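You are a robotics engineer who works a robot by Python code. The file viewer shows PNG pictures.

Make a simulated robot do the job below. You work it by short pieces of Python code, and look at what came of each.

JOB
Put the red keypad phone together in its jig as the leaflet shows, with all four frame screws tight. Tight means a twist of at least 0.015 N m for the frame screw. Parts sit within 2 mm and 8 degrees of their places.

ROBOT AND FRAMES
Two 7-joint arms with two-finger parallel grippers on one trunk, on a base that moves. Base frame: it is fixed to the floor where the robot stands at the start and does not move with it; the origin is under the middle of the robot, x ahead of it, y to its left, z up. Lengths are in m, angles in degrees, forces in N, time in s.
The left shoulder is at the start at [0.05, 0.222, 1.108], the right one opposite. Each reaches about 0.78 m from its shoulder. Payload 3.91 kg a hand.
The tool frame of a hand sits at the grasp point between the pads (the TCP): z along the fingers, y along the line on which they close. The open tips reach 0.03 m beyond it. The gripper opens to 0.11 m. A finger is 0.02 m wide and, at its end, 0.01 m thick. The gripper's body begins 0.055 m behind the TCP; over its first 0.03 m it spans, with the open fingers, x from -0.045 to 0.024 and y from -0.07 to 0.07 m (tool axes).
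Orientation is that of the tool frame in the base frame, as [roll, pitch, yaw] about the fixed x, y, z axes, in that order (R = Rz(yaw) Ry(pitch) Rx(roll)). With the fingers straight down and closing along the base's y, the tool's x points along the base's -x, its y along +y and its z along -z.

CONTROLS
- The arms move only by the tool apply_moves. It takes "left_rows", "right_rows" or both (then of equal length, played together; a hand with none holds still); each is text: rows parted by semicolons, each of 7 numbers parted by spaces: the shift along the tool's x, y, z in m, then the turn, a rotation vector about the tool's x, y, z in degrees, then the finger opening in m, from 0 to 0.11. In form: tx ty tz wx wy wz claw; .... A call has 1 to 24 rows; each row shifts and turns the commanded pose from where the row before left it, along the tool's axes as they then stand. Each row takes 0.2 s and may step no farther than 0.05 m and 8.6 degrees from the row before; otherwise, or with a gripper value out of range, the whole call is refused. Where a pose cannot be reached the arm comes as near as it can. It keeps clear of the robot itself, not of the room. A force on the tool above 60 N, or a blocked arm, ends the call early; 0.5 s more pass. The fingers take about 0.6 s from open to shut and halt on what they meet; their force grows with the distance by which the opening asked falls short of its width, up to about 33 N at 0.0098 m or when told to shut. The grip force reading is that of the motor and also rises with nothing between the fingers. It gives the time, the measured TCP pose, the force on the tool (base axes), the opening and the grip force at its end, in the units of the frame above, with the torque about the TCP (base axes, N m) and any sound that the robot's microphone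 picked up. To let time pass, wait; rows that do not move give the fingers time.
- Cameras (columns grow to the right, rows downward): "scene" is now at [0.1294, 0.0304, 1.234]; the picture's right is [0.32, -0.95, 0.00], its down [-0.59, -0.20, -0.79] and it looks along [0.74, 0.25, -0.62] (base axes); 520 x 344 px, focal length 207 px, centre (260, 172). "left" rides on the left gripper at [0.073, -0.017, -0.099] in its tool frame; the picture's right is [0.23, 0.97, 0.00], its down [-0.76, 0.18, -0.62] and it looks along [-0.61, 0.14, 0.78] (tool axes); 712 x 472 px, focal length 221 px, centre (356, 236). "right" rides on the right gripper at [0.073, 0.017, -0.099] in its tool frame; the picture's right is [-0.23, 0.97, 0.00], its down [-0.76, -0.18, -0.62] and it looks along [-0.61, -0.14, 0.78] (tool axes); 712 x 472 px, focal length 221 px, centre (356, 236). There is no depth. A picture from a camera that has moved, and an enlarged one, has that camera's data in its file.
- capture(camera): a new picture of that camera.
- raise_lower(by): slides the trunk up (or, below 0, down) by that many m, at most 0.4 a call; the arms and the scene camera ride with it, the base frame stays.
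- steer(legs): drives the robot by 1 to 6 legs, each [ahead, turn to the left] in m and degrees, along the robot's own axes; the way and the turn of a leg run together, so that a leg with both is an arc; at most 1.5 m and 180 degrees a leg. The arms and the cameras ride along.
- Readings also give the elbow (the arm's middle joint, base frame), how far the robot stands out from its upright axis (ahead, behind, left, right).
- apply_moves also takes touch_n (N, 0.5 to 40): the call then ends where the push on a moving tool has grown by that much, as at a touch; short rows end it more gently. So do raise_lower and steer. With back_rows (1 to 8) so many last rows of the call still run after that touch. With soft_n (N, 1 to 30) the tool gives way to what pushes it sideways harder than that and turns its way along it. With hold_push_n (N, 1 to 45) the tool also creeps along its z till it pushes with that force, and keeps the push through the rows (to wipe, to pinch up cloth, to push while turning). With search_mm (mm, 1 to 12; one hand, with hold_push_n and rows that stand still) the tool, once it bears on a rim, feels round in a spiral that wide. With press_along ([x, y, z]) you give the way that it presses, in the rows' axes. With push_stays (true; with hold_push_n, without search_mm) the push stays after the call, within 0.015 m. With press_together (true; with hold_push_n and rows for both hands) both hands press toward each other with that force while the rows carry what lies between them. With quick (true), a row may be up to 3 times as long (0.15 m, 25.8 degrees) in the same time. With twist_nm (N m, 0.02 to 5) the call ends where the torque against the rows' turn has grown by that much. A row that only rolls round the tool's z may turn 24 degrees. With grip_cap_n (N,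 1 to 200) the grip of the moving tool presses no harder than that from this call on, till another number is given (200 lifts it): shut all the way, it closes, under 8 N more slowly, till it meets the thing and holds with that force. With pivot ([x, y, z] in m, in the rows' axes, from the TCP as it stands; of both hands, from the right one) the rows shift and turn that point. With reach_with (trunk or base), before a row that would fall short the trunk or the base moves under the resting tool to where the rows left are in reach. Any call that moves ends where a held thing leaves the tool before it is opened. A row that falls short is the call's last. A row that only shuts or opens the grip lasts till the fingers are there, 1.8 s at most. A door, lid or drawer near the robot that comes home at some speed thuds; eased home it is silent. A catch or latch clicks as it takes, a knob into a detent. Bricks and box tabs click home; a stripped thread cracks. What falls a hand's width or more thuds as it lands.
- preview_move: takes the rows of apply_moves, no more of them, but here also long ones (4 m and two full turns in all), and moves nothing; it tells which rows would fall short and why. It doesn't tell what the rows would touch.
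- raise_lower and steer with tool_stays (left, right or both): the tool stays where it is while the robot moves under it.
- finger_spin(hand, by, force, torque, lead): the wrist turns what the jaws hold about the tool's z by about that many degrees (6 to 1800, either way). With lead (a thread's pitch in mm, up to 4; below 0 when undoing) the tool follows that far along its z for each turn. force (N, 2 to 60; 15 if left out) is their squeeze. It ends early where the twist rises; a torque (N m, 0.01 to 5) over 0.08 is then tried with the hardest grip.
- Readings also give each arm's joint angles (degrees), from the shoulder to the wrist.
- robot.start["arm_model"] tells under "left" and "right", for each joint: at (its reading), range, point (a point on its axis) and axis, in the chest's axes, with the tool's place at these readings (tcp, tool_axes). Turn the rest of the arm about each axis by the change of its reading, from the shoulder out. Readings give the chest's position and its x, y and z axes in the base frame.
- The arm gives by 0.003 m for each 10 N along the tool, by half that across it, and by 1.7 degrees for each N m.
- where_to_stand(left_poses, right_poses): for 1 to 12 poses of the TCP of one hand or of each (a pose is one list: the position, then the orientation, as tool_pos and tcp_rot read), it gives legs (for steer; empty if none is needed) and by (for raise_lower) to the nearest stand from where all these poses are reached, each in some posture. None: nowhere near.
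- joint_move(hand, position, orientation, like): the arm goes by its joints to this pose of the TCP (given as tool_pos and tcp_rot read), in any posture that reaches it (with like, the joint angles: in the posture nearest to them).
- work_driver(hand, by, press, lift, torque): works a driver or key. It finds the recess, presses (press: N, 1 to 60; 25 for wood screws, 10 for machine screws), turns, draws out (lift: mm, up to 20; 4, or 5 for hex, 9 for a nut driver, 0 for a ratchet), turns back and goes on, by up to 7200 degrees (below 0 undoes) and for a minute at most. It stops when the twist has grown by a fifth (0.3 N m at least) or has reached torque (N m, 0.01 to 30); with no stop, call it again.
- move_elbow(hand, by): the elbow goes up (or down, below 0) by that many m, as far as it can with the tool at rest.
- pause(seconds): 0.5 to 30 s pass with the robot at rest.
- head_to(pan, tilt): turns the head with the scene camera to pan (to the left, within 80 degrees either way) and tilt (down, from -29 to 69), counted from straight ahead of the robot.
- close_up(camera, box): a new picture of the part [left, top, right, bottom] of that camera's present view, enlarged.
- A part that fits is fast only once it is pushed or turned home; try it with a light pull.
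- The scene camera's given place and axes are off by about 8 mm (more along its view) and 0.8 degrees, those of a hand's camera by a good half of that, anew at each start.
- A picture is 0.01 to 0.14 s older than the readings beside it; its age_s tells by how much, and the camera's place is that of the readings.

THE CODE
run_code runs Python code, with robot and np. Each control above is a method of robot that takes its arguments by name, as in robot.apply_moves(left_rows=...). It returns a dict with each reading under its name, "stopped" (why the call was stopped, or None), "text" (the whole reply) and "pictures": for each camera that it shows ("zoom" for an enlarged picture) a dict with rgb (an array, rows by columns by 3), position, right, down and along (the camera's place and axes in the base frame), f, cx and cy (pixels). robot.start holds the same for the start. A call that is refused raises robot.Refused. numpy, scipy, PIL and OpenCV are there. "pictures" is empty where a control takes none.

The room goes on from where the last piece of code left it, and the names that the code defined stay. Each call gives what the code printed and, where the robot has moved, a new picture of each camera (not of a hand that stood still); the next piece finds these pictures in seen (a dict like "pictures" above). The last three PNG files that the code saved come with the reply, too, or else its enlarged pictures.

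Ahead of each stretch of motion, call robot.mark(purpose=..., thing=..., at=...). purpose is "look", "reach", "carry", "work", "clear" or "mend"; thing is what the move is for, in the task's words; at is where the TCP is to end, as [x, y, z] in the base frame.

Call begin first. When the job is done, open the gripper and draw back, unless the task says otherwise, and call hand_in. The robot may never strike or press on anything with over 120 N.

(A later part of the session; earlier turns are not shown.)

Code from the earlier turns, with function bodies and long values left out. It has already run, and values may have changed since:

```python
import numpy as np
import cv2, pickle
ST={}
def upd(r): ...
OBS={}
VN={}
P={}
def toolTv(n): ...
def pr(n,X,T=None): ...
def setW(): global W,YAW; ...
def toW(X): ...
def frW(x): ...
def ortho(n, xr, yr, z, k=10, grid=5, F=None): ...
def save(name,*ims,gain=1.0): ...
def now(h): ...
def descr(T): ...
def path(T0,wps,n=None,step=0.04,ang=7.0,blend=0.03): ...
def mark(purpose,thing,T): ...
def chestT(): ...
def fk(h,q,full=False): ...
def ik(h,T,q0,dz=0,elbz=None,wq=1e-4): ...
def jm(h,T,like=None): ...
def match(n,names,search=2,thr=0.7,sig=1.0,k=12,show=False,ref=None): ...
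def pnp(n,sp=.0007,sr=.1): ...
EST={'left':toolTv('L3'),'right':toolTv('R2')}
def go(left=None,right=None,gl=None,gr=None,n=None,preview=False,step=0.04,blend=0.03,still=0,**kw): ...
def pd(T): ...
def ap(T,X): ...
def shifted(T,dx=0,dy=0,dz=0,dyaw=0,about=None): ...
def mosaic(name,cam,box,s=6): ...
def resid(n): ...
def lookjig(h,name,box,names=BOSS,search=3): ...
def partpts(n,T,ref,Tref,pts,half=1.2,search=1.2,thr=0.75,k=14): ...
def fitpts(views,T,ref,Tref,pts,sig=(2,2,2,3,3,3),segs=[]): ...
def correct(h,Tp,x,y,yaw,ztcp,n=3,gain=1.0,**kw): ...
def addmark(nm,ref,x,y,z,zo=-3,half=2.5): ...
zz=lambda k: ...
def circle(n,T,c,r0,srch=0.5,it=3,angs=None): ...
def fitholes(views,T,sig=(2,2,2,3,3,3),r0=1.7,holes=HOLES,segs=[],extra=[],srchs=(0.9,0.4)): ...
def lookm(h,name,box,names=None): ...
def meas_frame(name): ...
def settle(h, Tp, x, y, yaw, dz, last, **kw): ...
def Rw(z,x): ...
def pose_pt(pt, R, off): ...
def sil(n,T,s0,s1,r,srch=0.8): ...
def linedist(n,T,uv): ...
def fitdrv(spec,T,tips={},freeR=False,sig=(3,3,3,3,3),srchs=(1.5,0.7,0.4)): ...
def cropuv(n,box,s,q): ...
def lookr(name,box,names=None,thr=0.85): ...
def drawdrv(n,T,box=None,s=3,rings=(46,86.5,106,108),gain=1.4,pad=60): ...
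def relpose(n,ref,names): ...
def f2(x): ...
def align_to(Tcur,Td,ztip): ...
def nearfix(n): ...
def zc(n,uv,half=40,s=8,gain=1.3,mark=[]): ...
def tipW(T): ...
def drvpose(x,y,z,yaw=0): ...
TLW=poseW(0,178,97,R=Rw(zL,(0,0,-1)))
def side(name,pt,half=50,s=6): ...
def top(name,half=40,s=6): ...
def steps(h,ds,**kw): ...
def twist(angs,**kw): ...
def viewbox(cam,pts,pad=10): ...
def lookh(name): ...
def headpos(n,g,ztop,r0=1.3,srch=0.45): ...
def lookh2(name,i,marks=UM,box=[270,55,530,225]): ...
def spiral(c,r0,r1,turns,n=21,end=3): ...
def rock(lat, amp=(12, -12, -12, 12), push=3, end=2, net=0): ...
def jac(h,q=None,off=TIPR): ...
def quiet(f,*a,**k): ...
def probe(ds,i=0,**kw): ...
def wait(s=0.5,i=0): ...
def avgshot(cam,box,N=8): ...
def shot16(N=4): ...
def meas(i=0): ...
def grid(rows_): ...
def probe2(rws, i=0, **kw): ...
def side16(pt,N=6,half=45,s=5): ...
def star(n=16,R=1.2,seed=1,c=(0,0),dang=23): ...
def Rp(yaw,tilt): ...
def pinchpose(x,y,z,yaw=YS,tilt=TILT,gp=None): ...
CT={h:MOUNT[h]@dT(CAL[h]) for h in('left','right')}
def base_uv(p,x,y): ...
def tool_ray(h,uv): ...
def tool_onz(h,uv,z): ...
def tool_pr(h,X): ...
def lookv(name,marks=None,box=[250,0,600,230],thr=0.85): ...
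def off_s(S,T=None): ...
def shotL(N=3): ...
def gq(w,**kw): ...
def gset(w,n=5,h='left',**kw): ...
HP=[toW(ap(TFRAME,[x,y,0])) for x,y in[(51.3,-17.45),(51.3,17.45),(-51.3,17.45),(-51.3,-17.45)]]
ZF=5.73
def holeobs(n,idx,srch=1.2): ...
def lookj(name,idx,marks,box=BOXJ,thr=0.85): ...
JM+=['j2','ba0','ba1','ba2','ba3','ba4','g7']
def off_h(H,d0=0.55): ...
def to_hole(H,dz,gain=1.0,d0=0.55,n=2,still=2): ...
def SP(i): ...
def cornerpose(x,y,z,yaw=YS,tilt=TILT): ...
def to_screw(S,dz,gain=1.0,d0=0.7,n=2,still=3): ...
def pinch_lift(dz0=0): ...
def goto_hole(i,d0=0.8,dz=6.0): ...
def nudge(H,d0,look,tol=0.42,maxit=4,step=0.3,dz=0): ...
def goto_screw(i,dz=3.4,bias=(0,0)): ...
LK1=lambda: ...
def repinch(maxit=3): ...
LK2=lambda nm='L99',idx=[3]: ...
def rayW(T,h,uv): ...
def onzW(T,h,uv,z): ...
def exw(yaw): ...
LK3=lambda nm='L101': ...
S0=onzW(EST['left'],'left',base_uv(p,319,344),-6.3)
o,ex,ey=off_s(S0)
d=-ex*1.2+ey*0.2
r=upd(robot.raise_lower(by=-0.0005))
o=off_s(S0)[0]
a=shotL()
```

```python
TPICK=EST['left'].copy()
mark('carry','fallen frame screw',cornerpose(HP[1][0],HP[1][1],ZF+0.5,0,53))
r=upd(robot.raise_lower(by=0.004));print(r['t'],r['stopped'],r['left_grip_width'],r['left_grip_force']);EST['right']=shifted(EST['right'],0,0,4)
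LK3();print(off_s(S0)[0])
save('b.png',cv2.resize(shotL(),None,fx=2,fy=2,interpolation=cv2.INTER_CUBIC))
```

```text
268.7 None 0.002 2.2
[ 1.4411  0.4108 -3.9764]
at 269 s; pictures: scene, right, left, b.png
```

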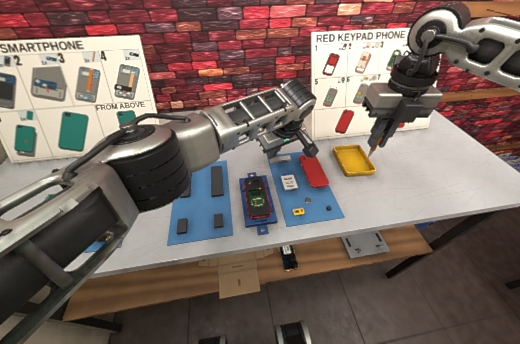

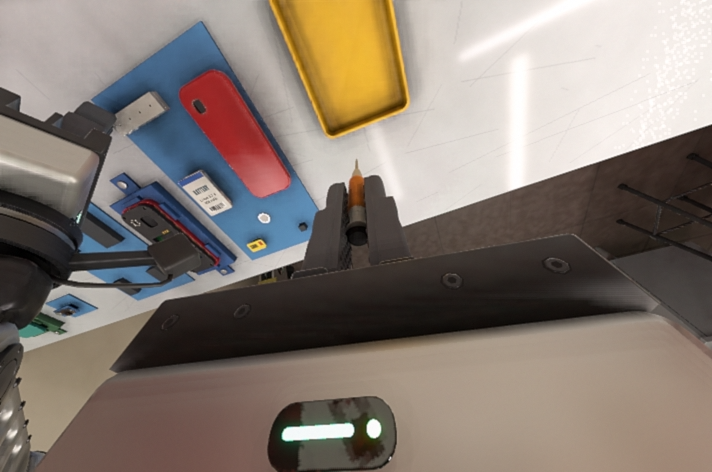

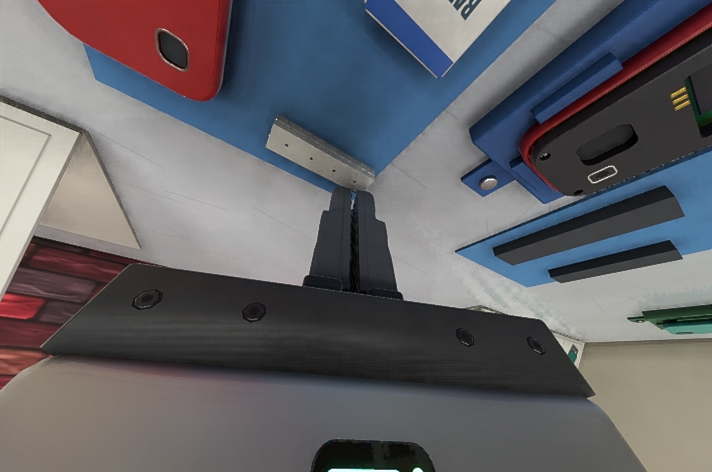

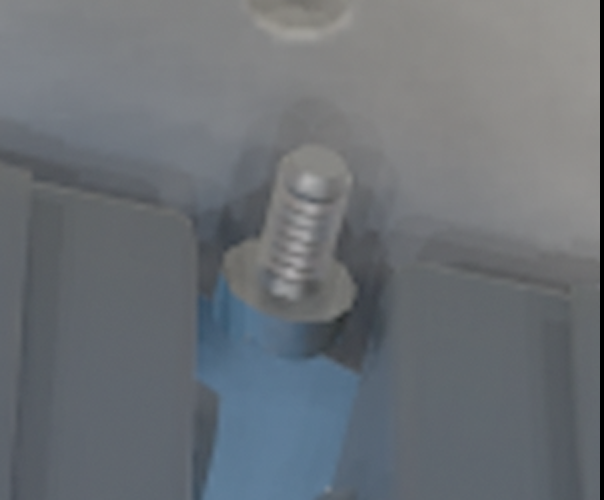

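```python
HC=np.array([8.56,0,29.23]);AX=np.array([0.99,0,-0.139])
for X in (HC,HC+3.3*AX):
    uv=tool_pr('left',X);print((np.array([372+(uv[0]-356)*16.03,1036+(uv[1]-236)*16.03])-[200,170])*2)
Y1,TI1=-10.,54.
c=HP[1][:2]-1.6*exw(Y1);T=pinchpose(c[0],c[1],ZF+1.6+7,Y1,TI1,gp=HC)
A=EST['left'];Tm=pinchpose(85,-20,30,8,36,gp=HC)
wp=[shifted(A,-3,2,14),Tm,shifted(T,3,-2,10),T]
hc=np.array([[a,b,c_] for a in(-26,26) for b in(-24,24) for c_ in(3,-25)]);hc=hc@CT['left'][:3,:3].T+CT['left'][:3,3]*1e3
for Tq in path(A,wp,step=0.03,blend=0.012)[1::2]+[shifted(T,0,0,-7)]:
    X=toW(ap(Tq,hc));print(np.round(toW(ap(Tq,HC))),np.round(X[np.argmin(X[:,2])]))
r=go(left=wp,step=0.03,blend=0.012,preview=True)
```

```text
[284.8589 316.6707]
[323.6798 172.7709]
[122. -61.  12.] [ 10. -92.  79.]
[ 99. -35.  23.] [-25. -54.  70.]
[ 79. -13.  29.] [-51. -15.  55.]
[66.  4. 26.] [-66.  22.  32.]
[54. 16. 19.] [-103.   48.   11.]
[53. 17.  7.] [-104.   49.   -1.]
11 rows: every row is in reach
at 269 s; pictures: scene
```

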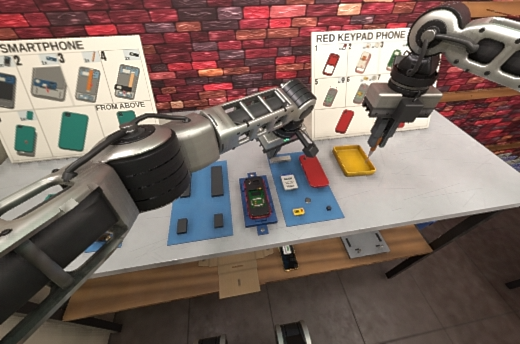

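```python
HC=np.array([8.74,0,29.32])
go(left=wp,step=0.03,blend=0.012)
save('b.png',cv2.resize(shotL(),None,fx=2,fy=2,interpolation=cv2.INTER_CUBIC))
im,p=avgshot('left',[300,130,420,210],4);save('a.png',im.astype(np.uint8),gain=1.8)
```

```text
t 271.4 stopped: None
left [37.26 21.11 37.25] [ -0.16 -53.71  -9.78] F [1.0, -1.2, -0.5] Tq [0.01, 0.0, 0.02] w 0.002 gf 2.1 q [80.2, 12.1, -109.0, 110.2, 19.0, -83.4, 105.0]
  > left joints allow a turn about the tool's z of: [320.0, -130.0]
at 271 s; pictures: scene, left, b.png, a.png
```

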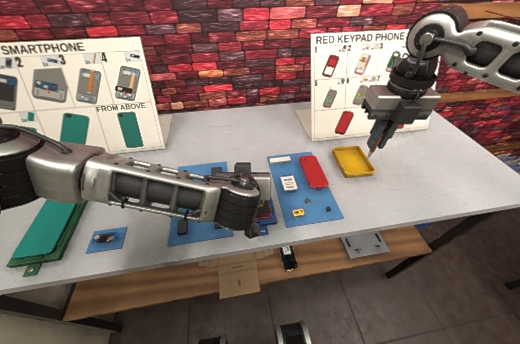

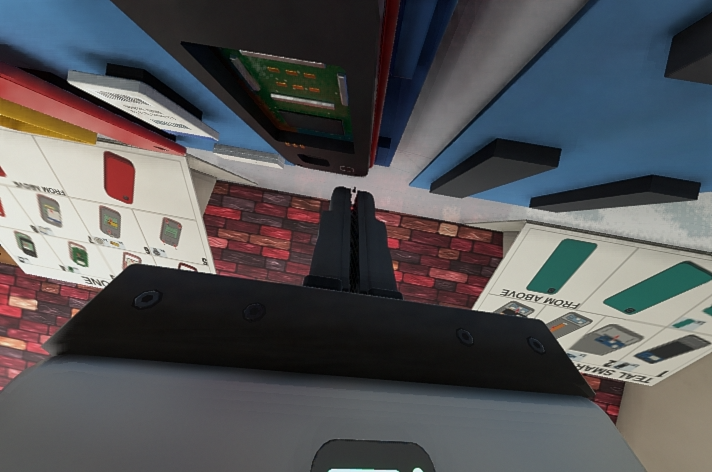

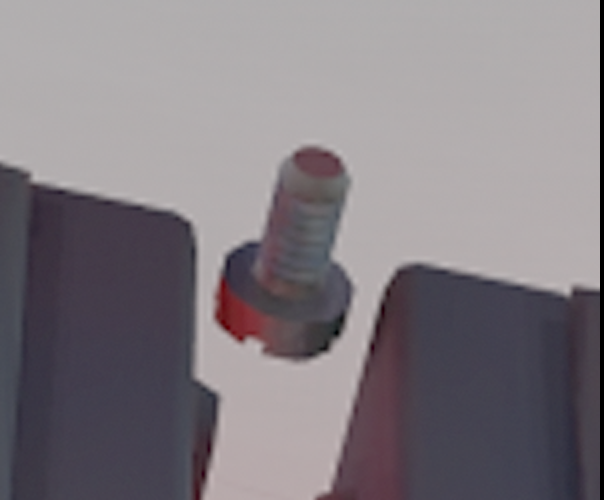

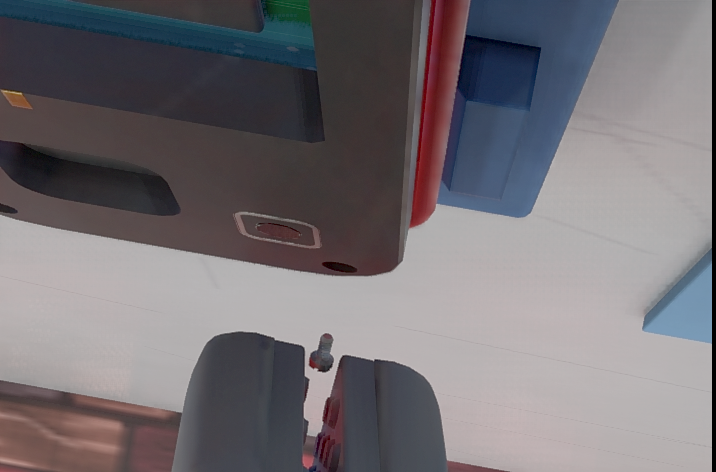

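```python
n='L102';mosaic(n,'left',[170,20,520,215]);VN[n]=np.zeros(6)
print(toW(ap(toolTv(n),HC)))
save('a.png',ortho(n,(-40,65),(-35,40),ZF,k=7,grid=5),gain=2)
n2='R102';mosaic(n2,'right',[90,100,270,280]);VN[n2]=np.zeros(6)
q=pr(n2,frW(HP[1]));save('b.png',zc(n2,q,110,3,1.6,mark=[q]))
```

```text
[55.2773 18.0864 12.9412]
at 271 s; pictures: a.png, b.png
```

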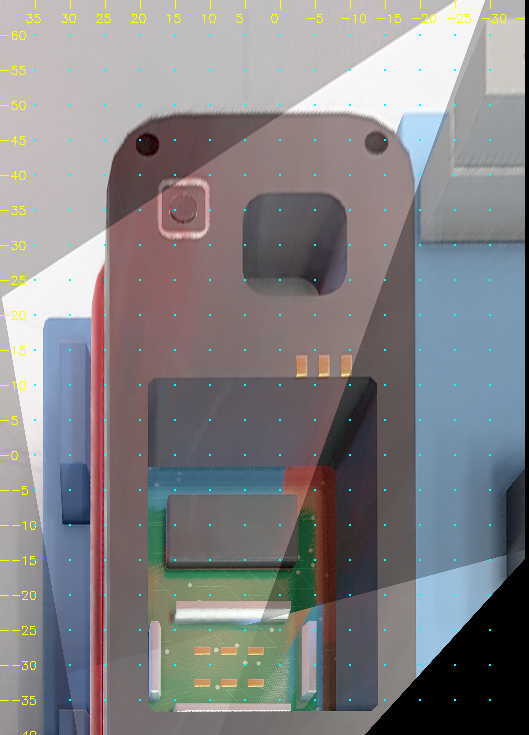

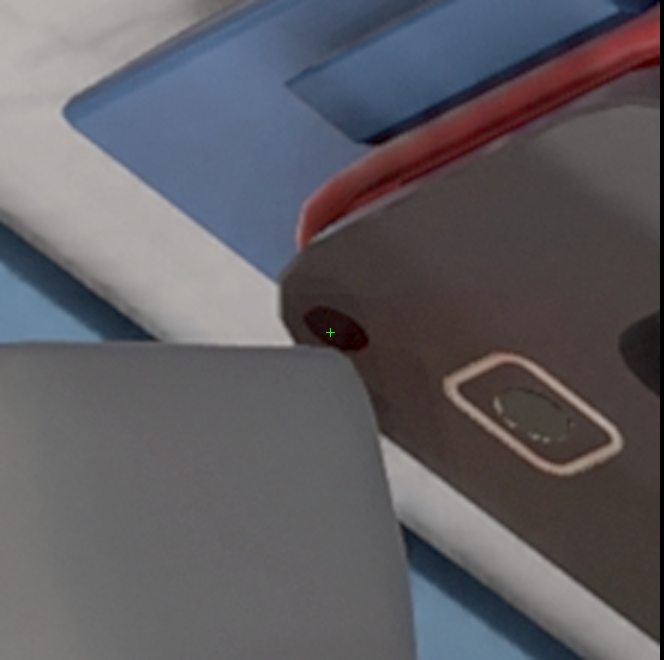

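```python
pts_={'H1':((147.5,144),HP[1]),'H0':((376,142),HP[0]),'c1':((324,366),(17.3,-9.4,ZF)),'k1':((148,378),(15.7,17.35,ZF)),'k2':((377,378),(15.7,-17.35,ZF)),'k3':((148,711),(-35,17.35,ZF)),'k4':((377,711),(-35,-17.35,ZF))}
ob={k:pr(n,frW([65-(r_+.5)/7,40-(c_+.5)/7,ZF])) for k,((c_,r_),X) in pts_.items()}
for k,(_,X) in pts_.items(): P[k]=frW(X);OBS[(n,k)]=(*ob[k],0.5 if k[0]=='H' else 2)
pnp(n,sp=.004,sr=.2);print(holeobs(n,[0,1],0.6));print(match(n,JM[:5],search=1,thr=0.7,show=True) and '');pnp(n,sp=.004,sr=.2);EST['left']=toolTv(n)
def off_c():
    c=toW(ap(EST['left'],HC));ex=exw(Y1);ey=np.array([ex[1],-ex[0]]);d=c[:2]-HP[1][:2]
    return np.round([d@ex,d@ey,toW(ap(EST['left'],[9.8,0,30]))[2]-ZF],2),ex,ey
print(off_c())
FM=[]
for i,(x,y,z,hf) in enumerate([(17.3,-6,ZF,2.2),(17.3,-12.8,ZF,2.2),(38,14.8,ZF+.3,2.5),(45,9,ZF+.3,2.5),(15.7,17.3,ZF,2.2),(15.7,-17.3,ZF,2.2),(51.42,-17.42,ZF,3),(-35,17.3,ZF,2.2),(-35,-17.3,ZF,2.2),(29,2,ZF,2.5),(-23,0,-1.3,3)]):
    if z>0: addmark('f%d'%i,n,x,y,z,zo=z,half=hf);FM.append('f%d'%i)
save('a.png',ortho(n,(-40,65),(-35,40),ZF,k=7,grid=5),gain=2)
```

```text
L102 7 pts rms 1.23 corr [-1.01 -1.03 -1.78] [ 0.03 -0.02  0.02] tool [36.1  20.43 39.21] [ -0.16 -53.72  -9.8 ]
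[(0, array([-0.09,  0.14,  0.  ]), np.float64(1.81), np.float64(0.047)), (1, array([-0.06, -0.02,  0.  ]), np.float64(1.81), np.float64(0.041))]
L102 [('w0', 0.93, [0.2, 0.0]), ('w1', 0.83, [0.2, 0.1]), ('w2', 0.9, [-0.8, 0.1]), ('w3', 0.92, [-0.9, 0.1])]

L102 11 pts rms 1.72 corr [-1.03 -1.09 -1.82] [ 0.02 -0.03  0.07] tool [36.07 20.37 39.25] [ -0.08 -53.74  -9.88]
(array([-2.9 ,  0.18,  7.88]), array([-0.9848,  0.1736]), array([0.1736, 0.9848]))
at 271 s; pictures: a.png
```

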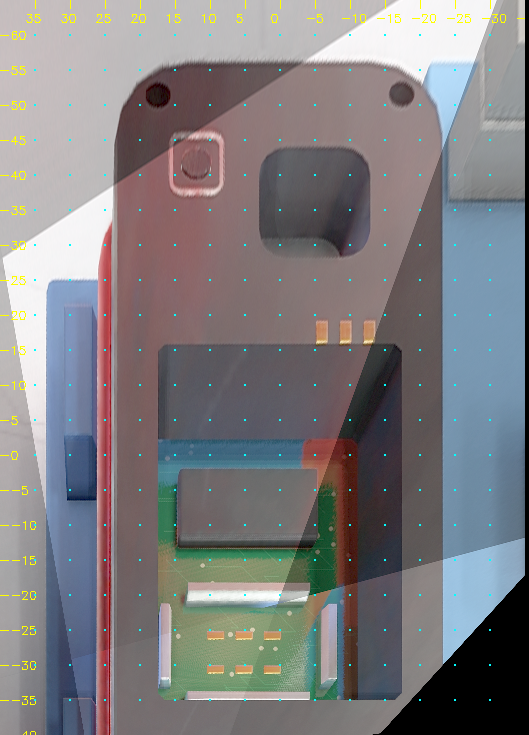

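```python
def LK4(n='L103',idx=[0]):
    mosaic(n,'left',[170,20,520,215]);VN[n]=np.zeros(6)
    # start from the expected pose, as the flat view is very sensitive to height
    D=np.linalg.inv(toolTv(n))@EST['left'];VN[n][:3]=D[:3,3]
    m=match(n,FM,search=5,thr=0.75,sig=0.8);quiet(pnp,n,sp=.004,sr=.2)
    m=match(n,FM,search=1.5,thr=0.8,sig=0.8);h=holeobs(n,idx,0.6);pnp(n,sp=.004,sr=.2);EST['left']=toolTv(n);print([k[0] for k in m],h,off_c()[0])
o,ex,ey=off_c();d=ex*1.2
r=quiet(steps,'left',[(d[0]/3,d[1]/3,-1.6)]*3+[(0,0,0)]*3);print(r['t'],r['left_mean force'],r['left_grip_force'])
LK4('L103',[0,1])
def shotR(n2='R103'):
    mosaic(n2,'right',[110,195,160,245]);VN[n2]=np.zeros(6);q=pr(n2,frW(HP[1]));return zc(n2,q,50,5,1.8)
save('b.png',cv2.resize(shotL(),None,fx=2,fy=2,interpolation=cv2.INTER_CUBIC),shotR())
```

```text
272.7 [-0.25, -0.07, 0.27] 2.5
L103 10 pts rms 1.72 corr [-0.03 -0.99 -0.76] [ 0.36 -0.13  0.29] tool [35.74 19.47 34.45] [ -0.05 -53.85 -10.22]
['f0', 'f1', 'f2', 'f3', 'f4', 'f5', 'f6', 'f8', 'f9'] [(0, array([-0.12,  0.11,  0.  ]), np.float64(1.8), np.float64(0.045)), (1, array([ 0.32, -0.25,  0.  ]), np.float64(1.79), np.float64(0.062))] [-2.78 -0.86  3.11]
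at 273 s; pictures: scene, left, b.png
```

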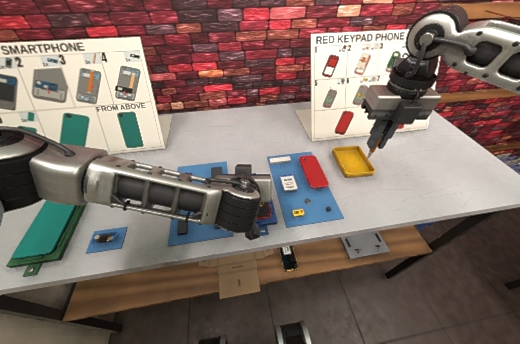

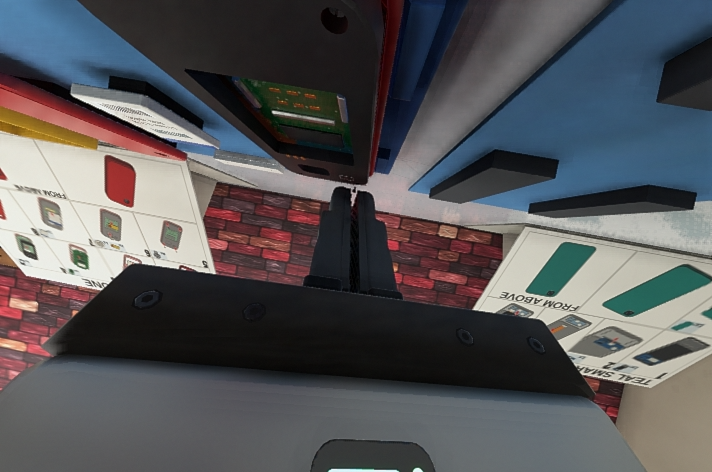

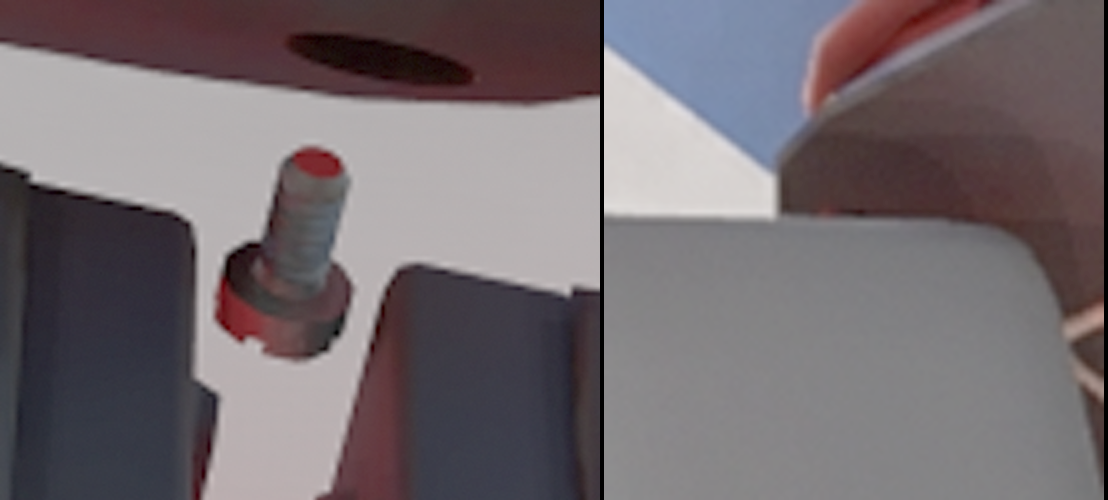

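```python
def LK5(n,idx=[0,1,2],init=None):
    mosaic(n,'left',[170,0,400,215]);VN[n]=np.zeros(6)
    D=np.linalg.inv(toolTv(n))@(EST['left'] if init is None else init);VN[n][:3]=D[:3,3]
    for sr,sm in((1.3,4),(0.6,1.5),(0.4,1.0)):
        m=match(n,['f0','f1','f4','f5','f8','f9'],search=sm,thr=0.8,sig=1.5)
        h=[]
        for i in idx:
            c,ra,e=circle(n,W,HP[i],1.83,sr,4)
            if c is not None and e<0.12: P['H%d'%i]=frW(HP[i]);OBS[(n,'H%d'%i)]=(*pr(n,frW(c)),0.4);h.append((i,np.round(c-HP[i],2)[:2].tolist(),round(float(e),3)))
        quiet(pnp,n,sp=.004,sr=.12)
    pnp(n,sp=.004,sr=.12);EST['left']=toolTv(n);print([k[0] for k in m],h,off_c()[0])
LK5('L104')
print(resid('L104') if 0 else '')
save('a.png',ortho('L104',(-60,65),(-35,40),ZF,k=6,grid=5),gain=2)
```

```text
L104 8 pts rms 2.58 corr [ 0.04 -0.92 -0.78] [ 0.3  -0.11  0.19] tool [35.69 19.55 34.42] [ -0.12 -53.83 -10.04]
['f0', 'f1', 'f4', 'f5', 'f8', 'f9'] [(0, [-0.06, 0.12], 0.051), (1, [0.14, -0.18], 0.05)] [-2.71 -0.77  3.07]
at 273 s; pictures: a.png
```

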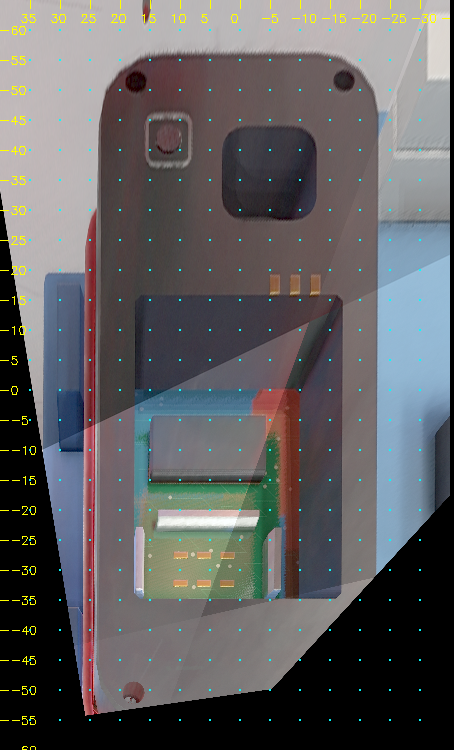

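```python
n='L104'
c,ra,e=circle(n,W,(-50.4,17.7,ZF),1.83,0.4,4);print(c,ra,e)
if c is None: c=np.array([65-692.5/6,40-134/6,ZF])
P['H2']=frW(HP[2]);OBS[(n,'H2')]=(*pr(n,frW(c)),0.5)
for k in('f8','f7'): OBS.pop((n,k),None)
pnp(n,sp=.004,sr=.15);print(holeobs(n,[0,1,2],0.4));pnp(n,sp=.004,sr=.15);EST['left']=toolTv(n);print(off_c()[0])
for k in [k for k in OBS if k[0]==n]: print(k[1],np.round(pr(n,P[k[1]])-OBS[k][:2],1))
# cross-check: where the hole should show in the enlarged picture
uv=tool_pr('left',np.linalg.inv(EST['left'])[:3,:3]@frW(HP[1])*1e3+np.linalg.inv(EST['left'])[:3,3]*1e3);print((np.array([372+(uv[0]-356)*16.03,1036+(uv[1]-236)*16.03])-[200,170])*2)
```

```text
[-50.4433  17.7572   5.73  ] 1.8402477910705617 0.012705671312128297
L104 8 pts rms 2.04 corr [ 0.53 -0.96 -1.85] [ 0.04 -0.07 -0.  ] tool [34.55 19.7  34.65] [ -0.13 -53.78  -9.72]
[(0, array([-0.01,  0.02,  0.  ]), np.float64(1.8), np.float64(0.053)), (1, array([0.03, 0.02, 0.  ]), np.float64(1.81), np.float64(0.04)), (2, array([ 0.01, -0.01,  0.  ]), np.float64(1.86), np.float64(0.018))]
L104 8 pts rms 2.02 corr [ 0.53 -0.96 -1.83] [ 0.04 -0.08 -0.01] tool [34.57 19.7  34.64] [ -0.13 -53.8   -9.72]
[-1.57 -0.71  3.29]
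H0 [-0.2 -0.1]
H1 [-0.2 -0.1]
f0 [1.4 0.8]
f1 [2.4 0.9]
f4 [-0.9  0.9]
f5 [0.5 0.1]
f9 [4.1 2.3]
H2 [-0. -0.]
[379.8245  58.7485]
at 273 s; pictures: none, as the robot has not moved
```

```python
def LK5(n,idx=[0,1,2]):
    mosaic(n,'left',[170,0,400,215]);VN[n]=np.zeros(6)
    D=np.linalg.inv(toolTv(n))@EST['left'];VN[n][:3]=D[:3,3]
    m=match(n,['e0','e1','e2','e3','e4'],search=4,thr=0.75,sig=1.0);quiet(pnp,n,sp=.004,sr=.15)
    for sr in(0.7,0.4):
        m=match(n,['e0','e1','e2','e3','e4'],search=1.2,thr=0.8,sig=1.0)
        h=holeobs(n,idx,sr);quiet(pnp,n,sp=.004,sr=.15)
    pnp(n,sp=.004,sr=.15);EST['left']=toolTv(n);print([k[0] for k in m],[(a[0],a[3]) for a in h],off_c()[0])
for i,(x,y,hf) in enumerate([(17.3,-6,2.2),(17.3,-12.8,2.2),(15.7,17.3,2.2),(-51,17.3,2.0),(51.4,-17.4,2.6)]): addmark('e%d'%i,'L104',x,y,ZF,zo=ZF,half=hf)
o,ex,ey=off_c();d=ey*0.4+ex*0.1
r=quiet(steps,'left',[(d[0],d[1],0)]+[(0,0,0)]*4);print(r['t'],r['left_mean force'],r['left_grip_force'])
LK5('L105')
save('b.png',cv2.resize(shotL(),None,fx=2,fy=2,interpolation=cv2.INTER_CUBIC))
```

```text
273.8 [-0.08, 0.0, -0.3] 2.1
L105 8 pts rms 0.37 corr [ 0.5  -0.92 -1.91] [ 0.06 -0.03  0.  ] tool [34.66 19.86 34.72] [ -0.13 -53.75  -9.71]
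['e0', 'e1', 'e2', 'e3', 'e4'] [(0, np.float64(0.047)), (1, np.float64(0.048)), (2, np.float64(0.012))] [-1.61 -0.53  3.35]
at 274 s; pictures: scene, b.png
```

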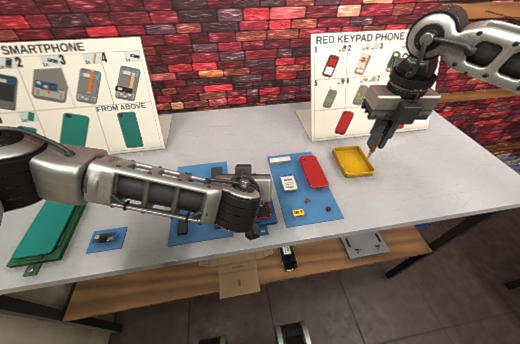

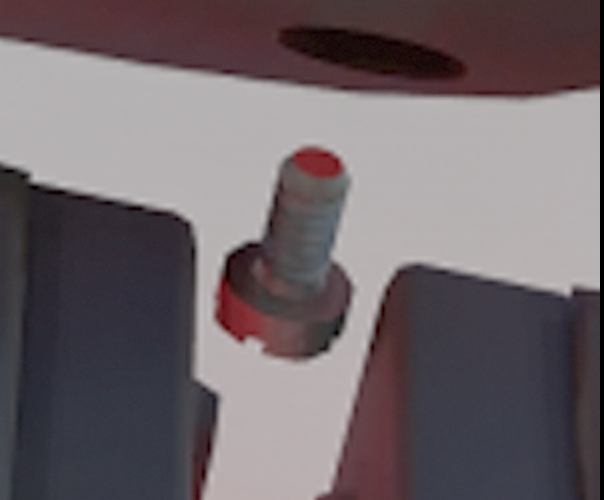

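```python
r=upd(robot.raise_lower(by=-0.003));print(r['t'],r['stopped'],r['left_grip_width'],r['left_grip_force'],r['left_wrist_force']);EST['right']=shifted(EST['right'],0,0,-3);EST['left']=shifted(EST['left'],0,0,-3)
LK5('L106',[0,2])
save('b.png',cv2.resize(shotL(),None,fx=2,fy=2,interpolation=cv2.INTER_CUBIC))
```

```text
274.4 None 0.002 1.8 [-0.3, -1.1, -0.3]
L106 7 pts rms 1.44 corr [-0.36 -1.42 -2.11] [-0.02 -0.01 -0.05] tool [34.63 19.89 31.75] [ -0.04 -53.73  -9.77]
['e0', 'e1', 'e2', 'e3', 'e4'] [(0, np.float64(0.068)), (2, np.float64(0.011))] [-1.57 -0.48  0.37]
at 274 s; pictures: scene, right, b.png
```

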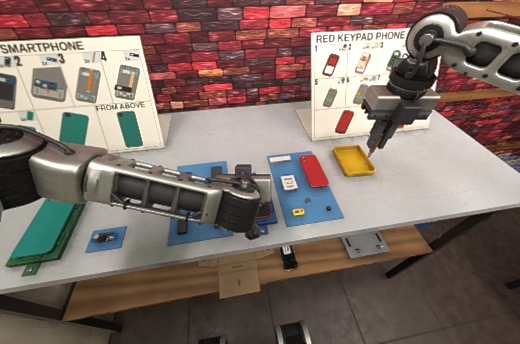

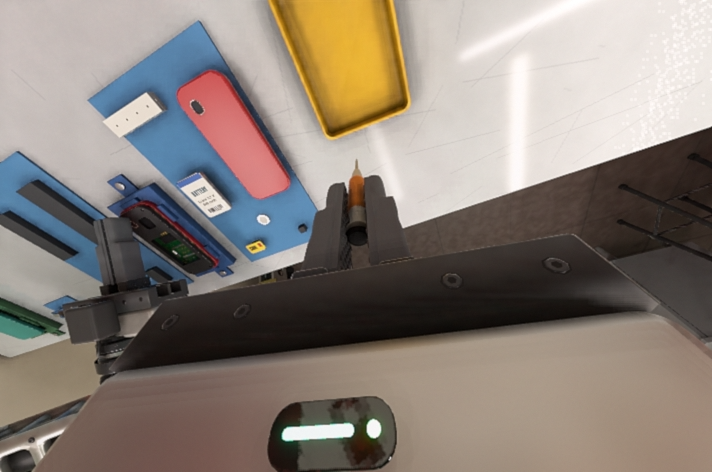

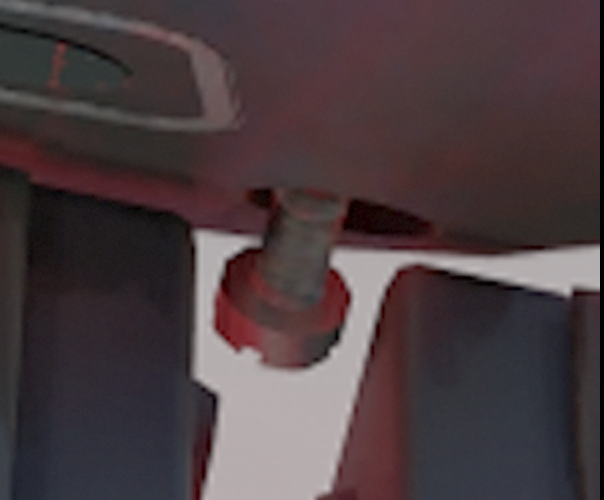

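```python
o,ex,ey=off_c();d=ey*0.35+ex*0.3
r=quiet(steps,'left',[(d[0],d[1],0)]+[(0,0,0)]*4);print(r['t'],r['left_mean force'],r['left_grip_force'])
LK5('L107',[0,2])
save('b.png',cv2.resize(shotL(),None,fx=2,fy=2,interpolation=cv2.INTER_CUBIC))
```

```text
275.4 [0.03, -0.11, -0.34] 2.5
L107 7 pts rms 1.48 corr [-0.42 -1.47 -2.2 ] [-0.02  0.02 -0.05] tool [34.49 19.85 31.76] [ -0.07 -53.71  -9.75]
['e0', 'e1', 'e2', 'e3', 'e4'] [(0, np.float64(0.047)), (2, np.float64(0.013))] [-1.43 -0.56  0.38]
at 275 s; pictures: scene, b.png
```

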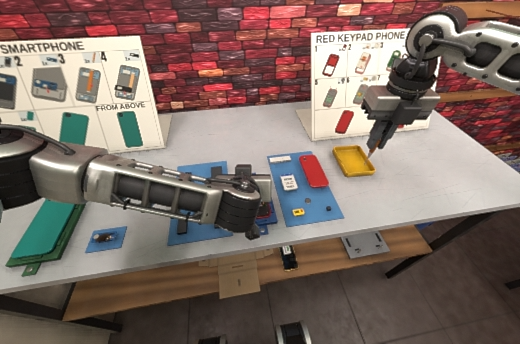

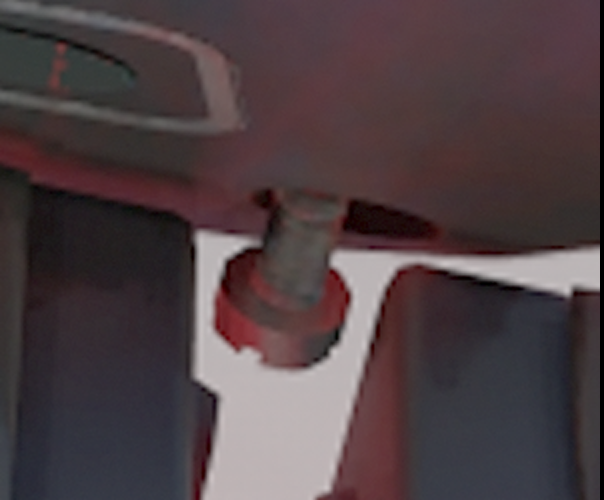

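```python
o,ex,ey=off_c();d=ey*0.3+ex*0.1
r=quiet(steps,'left',[(d[0],d[1],0)]+[(0,0,0)]*4);print(r['t'],r['left_mean force'],r['left_grip_force'])
LK5('L108',[0,2])
save('b.png',cv2.resize(shotL(),None,fx=2,fy=2,interpolation=cv2.INTER_CUBIC))
```

```text
276.5 [0.0, -0.1, 0.05] 2.2
L108 7 pts rms 1.45 corr [-0.39 -1.44 -2.07] [-0.01  0.01 -0.05] tool [34.59 19.88 31.79] [ -0.07 -53.73  -9.75]
['e0', 'e1', 'e2', 'e3', 'e4'] [(0, np.float64(0.063)), (2, np.float64(0.011))] [-1.53 -0.51  0.41]
at 277 s; pictures: scene, b.png
```

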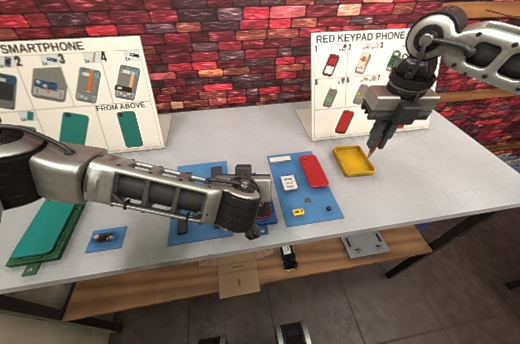

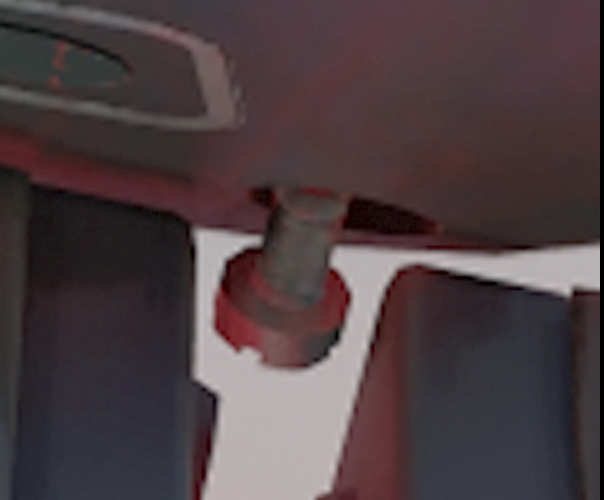

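```python
o,ex,ey=off_c();d=ey*0.12+ex*0.25
r=quiet(steps,'left',[(d[0],d[1],0)]+[(0,0,0)]*4);print(r['t'],r['left_mean force'],r['left_grip_force'])
LK5('L109',[0,2])
save('b.png',cv2.resize(shotL(),None,fx=2,fy=2,interpolation=cv2.INTER_CUBIC))
```

```text
277.6 [0.13, -0.22, 0.13] 1.7
L109 7 pts rms 2.05 corr [ 0.01 -0.51 -1.46] [-0.01 -0.06 -0.05] tool [33.73 21.1  31.8 ] [ -0.1  -53.71  -9.73]
['e0', 'e1', 'e2', 'e3', 'e4'] [(0, np.float64(0.039)), (2, np.float64(0.024))] [-0.46  0.54  0.41]
at 278 s; pictures: scene, b.png
```

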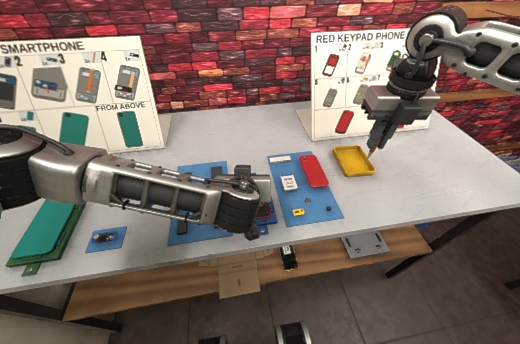

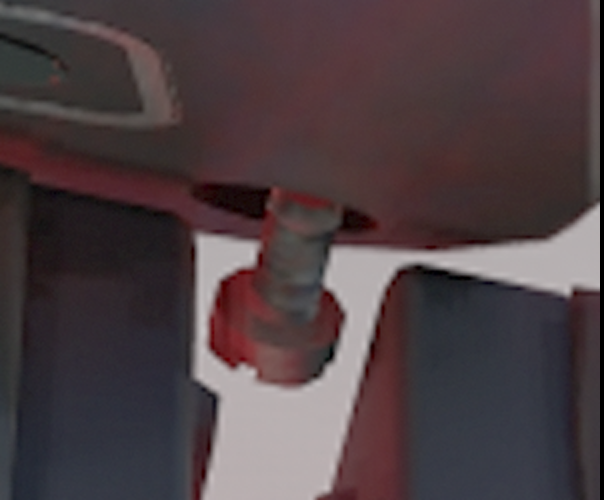

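```python
o,ex,ey=off_c();d=-ey*0.15-ex*0.75
r=quiet(steps,'left',[(d[0],d[1],0)]+[(0,0,0)]*4);print(r['t'],r['left_mean force'],r['left_grip_force'])
LK5('L110',[0,2])
save('b.png',cv2.resize(shotL(),None,fx=2,fy=2,interpolation=cv2.INTER_CUBIC))
```

```text
278.7 [-0.29, 0.08, 0.28] 1.9
L110 7 pts rms 1.72 corr [-0.51 -0.66 -2.05] [ 0.03 -0.05  0.01] tool [34.84 20.86 31.76] [ -0.11 -53.75  -9.74]
['e0', 'e1', 'e2', 'e3', 'e4'] [(0, np.float64(0.055)), (2, np.float64(0.013))] [-1.61  0.48  0.39]
at 279 s; pictures: scene, b.png
```

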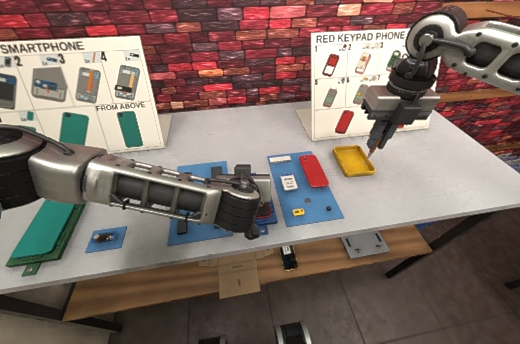

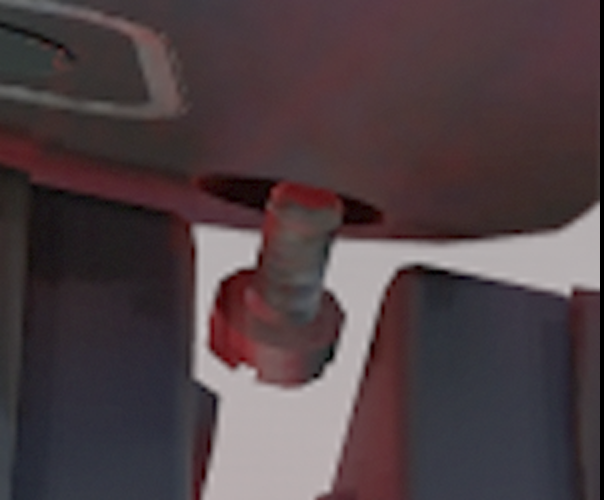

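```python
r=upd(robot.raise_lower(by=-0.0005));print(r['t'],r['stopped'],r['left_grip_width'],r['left_grip_force'],r['left_wrist_force']);EST['right']=shifted(EST['right'],0,0,-.5);EST['left']=shifted(EST['left'],0,0,-.4)
LK5('L111',[0,2]);a=shotL();o=off_c()[0]
if -2.0<o[0]<-1.0 and abs(o[1])<0.7:
    mark('clear','fallen frame screw',EST['left']);gset(0.0075,2)
save('b.png',cv2.resize(np.concatenate([a,shotL()],1),None,fx=2,fy=2,interpolation=cv2.INTER_CUBIC))
```

```text
279.2 None 0.002 1.5 [0.2, 0.7, 0.2]
L111 7 pts rms 1.69 corr [-0.51 -0.64 -2.03] [ 0.03 -0.06  0.  ] tool [34.86 20.87 31.76] [ -0.11 -53.75  -9.72]
['e0', 'e1', 'e2', 'e3', 'e4'] [(0, np.float64(0.045)), (2, np.float64(0.01))] [-1.63  0.5   0.38]
ask 0.0075 t 280.0 w 0.0064 gf 0.2 F [0.18, 0.07, 1.66] None
at 280 s; pictures: scene, left, b.png
```

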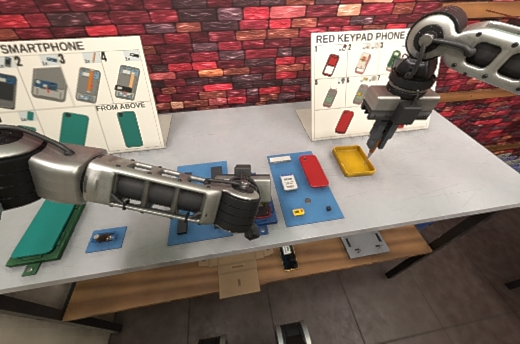

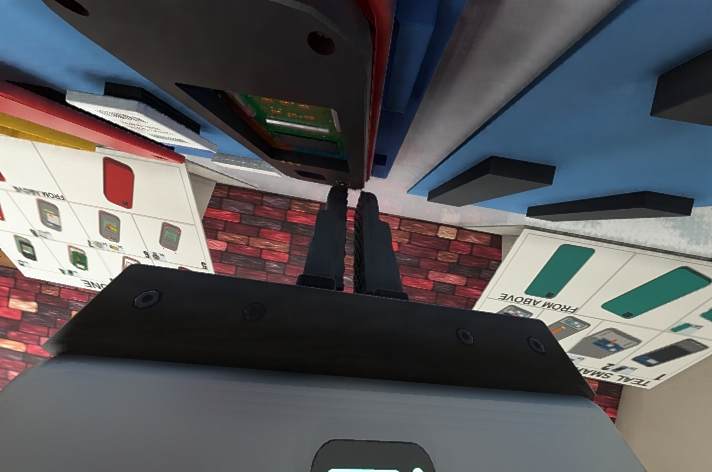

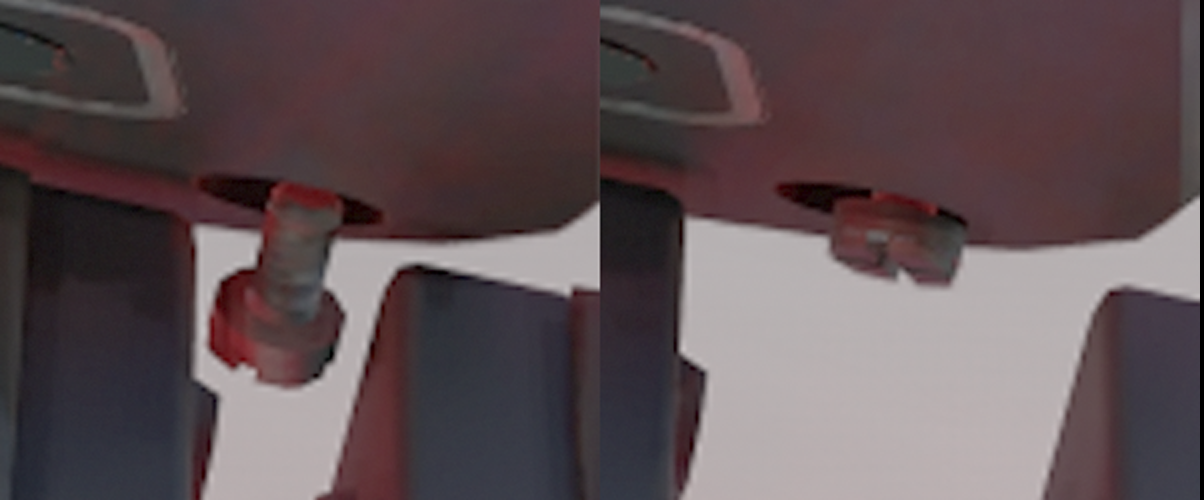

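```python
mark('mend','fallen frame screw',EST['left'])
o,ex,ey=off_c();d=-ex*2.7
r=quiet(steps,'left',[(d[0]/2,d[1]/2,0.1),(d[0]/2,d[1]/2,0.1)]+[(0,0,0)]*2);print(r['t'],r['left_mean force'],r['left_grip_force'])
LK5('L112',[0,2])
save('b.png',cv2.resize(shotL(),None,fx=2,fy=2,interpolation=cv2.INTER_CUBIC))
```

```text
280.9 [0.24, 0.39, 0.65] 0.1
L112 7 pts rms 0.94 corr [ 0.33  0.57 -1.7 ] [-0.23 -0.1  -0.22] tool [37.7  20.6  31.68] [ -0.13 -53.74  -9.5 ]
['e0', 'e1', 'e2', 'e3', 'e4'] [(0, np.float64(0.046)), (2, np.float64(0.023))] [-4.47  0.79  0.3 ]
at 281 s; pictures: scene, left, b.png
```

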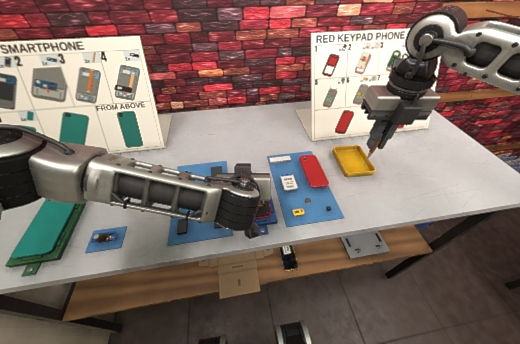

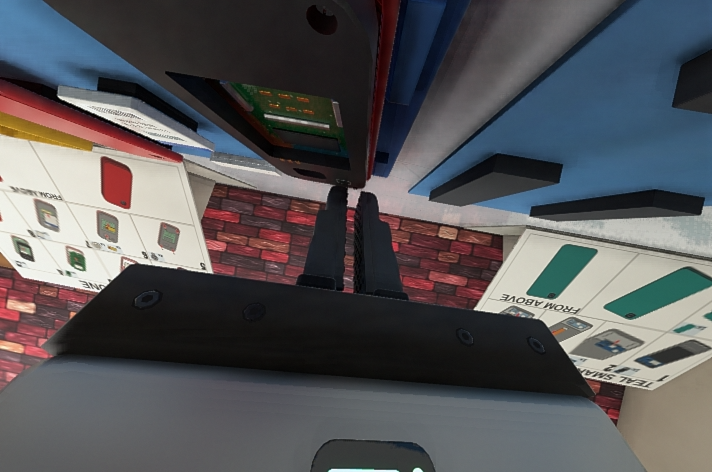

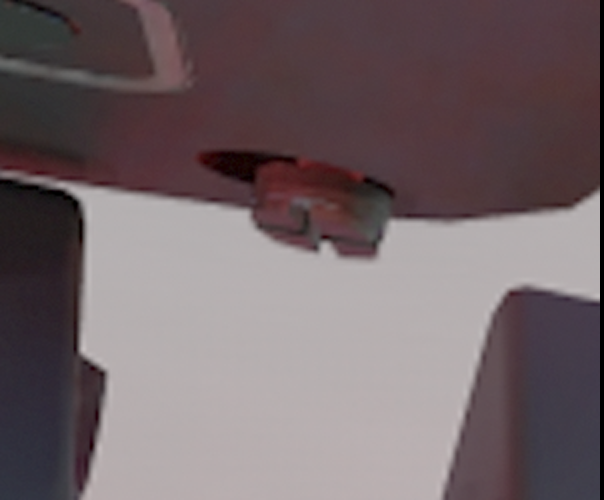

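```python
gset(0.0,1,grip_cap_n=8)
o,ex,ey=off_c()
ds=[ex*0.7,ex*0.7,ex*0.5-ey*0.4,ex*0.5-ey*0.4,ex*0.5-ey*0.3]
r=quiet(steps,'left',[(d[0],d[1],0) for d in ds]+[(0,0,0)]*2);print(r['t'],r['left_mean force'],r['left_grip_force'])
LK5('L113',[0,2])
save('b.png',cv2.resize(shotL(),None,fx=2,fy=2,interpolation=cv2.INTER_CUBIC))
```

```text
ask 0.0 t 281.5 w 0.0 gf 3.6 F [0.17, -0.21, 0.34] None
283.0 [-0.16, 0.19, 0.73] 3.9
L113 7 pts rms 1.62 corr [-0.8  -0.89 -0.72] [-0.05 -0.09 -0.05] tool [34.6  19.75 31.74] [ -0.18 -53.71  -9.67]
['e0', 'e1', 'e2', 'e3', 'e4'] [(0, np.float64(0.05)), (2, np.float64(0.023))] [-1.55 -0.67  0.35]
at 283 s; pictures: scene, left, b.png
```

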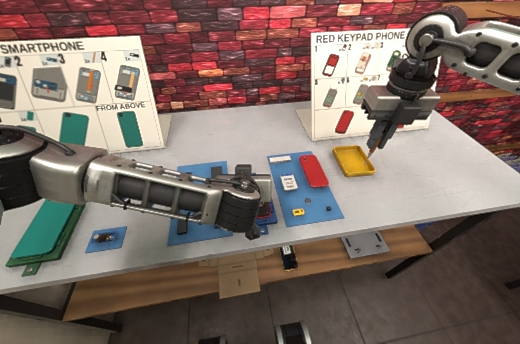

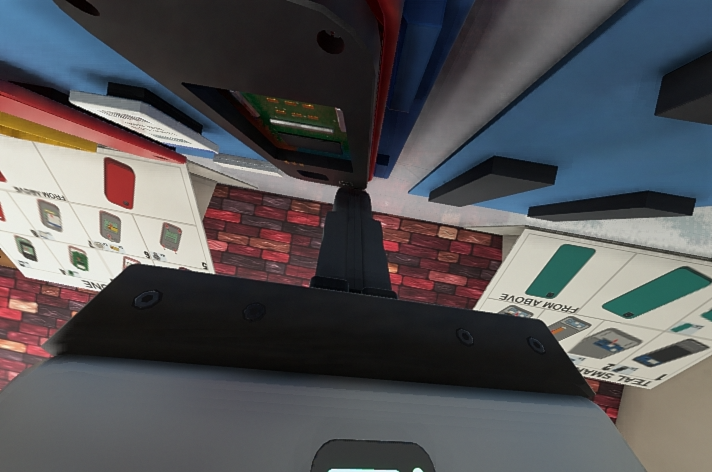

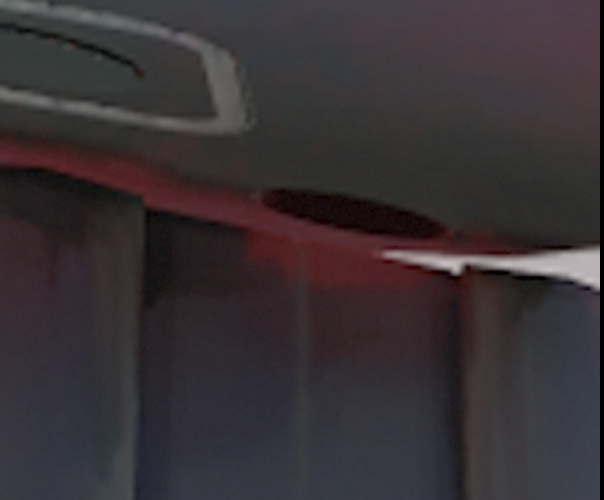

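```python
TUP=shifted(EST['left'],-8,25,55)
qa,e,_=ik('left',TUP,np.array(ST['left_joint angles'],float),wq=1e-3);print(np.round(qa,1),e)
qb,e,_=ik('left',TLW,np.array([94.7,66.6,-121.4,116.2,-1.5,20.7,72.1]),wq=1e-3);print(np.round(qb,1),e,descr(TLW))
pts=np.r_[hc,[[10,30,30],[10,-30,30],[24,70,-55],[24,-70,-55]]]
for s in np.linspace(0,1,9):
    T=chestT()@fk('left',qa+(qb-qa)*s);X=toW(ap(T,pts))
    print(round(s,2),np.round(toW(T[:3,3])),np.round(X[np.argmin(X[:,2])]))
print(descr(EST['right']),descr(now('right')),ST['right_joint angles'])
```

```text
[  86.1   17.5 -105.4  119.6   24.9  -87.   103.4] 0.0005433806275048725
[  93.8   66.5 -121.   115.9   -1.2   20.9   71.3] 0.00015616614270020108 (array([ -0., 178.,  97.]), array([ -0., -70., -75.]))
0.0 [27. 45. 87.] [-113.   73.   55.]
0.12 [46. 50. 82.] [-89.  95.  49.]
0.25 [59. 59. 81.] [-68. 120.  44.]
0.38 [66. 71. 82.] [-50. 148.  40.]
0.5 [67. 87. 84.] [-36. 178.  36.]
0.62 [ 60. 106.  87.] [-26. 210.  34.]
0.75 [ 47. 127.  90.] [-22. 241.  31.]
0.88 [ 27. 152.  94.] [-23. 272.  29.]
1.0 [ -0. 178.  97.] [-29. 302.  27.]
(array([  19.9 , -275.01,  133.06]), array([  0.,   0., 170.])) (array([  21.1 , -273.64,  132.43]), array([  0.28,   0.1 , 169.94])) [90.5, 63.3, -84.5, 99.8, -88.9, 95.9, 45.2]
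at 283 s; pictures: none, as the robot has not moved
```

```python
mark('clear','frame screw',TLW)
go(left=[shifted(EST['left'],0,0,10),TUP],gl=lambda s:0.0 if s<0.25 else 0.045,n=5,grip_cap_n=16)
jm('left',TLW,qb);EST['left']=now('left')
T=drvpose(HP[0][0],HP[0][1],12,170)
mark('reach','frame screw',drvpose(HP[0][0],HP[0][1],4,170))
go(right=[shifted(T,-4,-25,22),shifted(T,-0.5,-2,5),T],step=0.045,blend=0.015)
mosaic('R110','right',[230,60,480,235]);VN['R110']=np.zeros(6)
save('a.png',ortho('R110',(20,110),(-45,45),ZF,k=7,grid=5),gain=1.8)
```

```text
t 284.4 stopped: None
left [26.86 45.33 85.61] [ -0.28 -53.98  -9.7 ] F [-0.3, -0.5, 0.8] Tq [0.0, 0.0, -0.01] w 0.0452 gf 0.1 q [86.8, 17.6, -105.9, 119.9, 24.9, -86.8, 103.7]
  > left joints allow a turn about the tool's z of: [180.0, -140.0]
t 287.3 stopped: None
left [  1.37 178.53  96.79] [ -0.88 -70.1  -73.89] F [-0.6, -0.6, 0.5] Tq [-0.01, -0.03, -0.01] w 0.0452 gf 0.1 q [93.6, 66.7, -120.9, 115.9, -1.0, 21.0, 71.1]
t 289.5 stopped: None
right [ 52.77 -14.83 103.73] [  0.21  -0.04 169.91] F [0.6, 0.1, -0.8] Tq [-0.01, -0.01, 0.01] w 0.0105 gf 33.1 q [87.4, 22.7, -86.2, 88.6, -92.5, 92.9, 74.3]
  > right joints allow a turn about the tool's z of: [90.0, -240.0]
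at 290 s; pictures: scene, right, left, a.png
```

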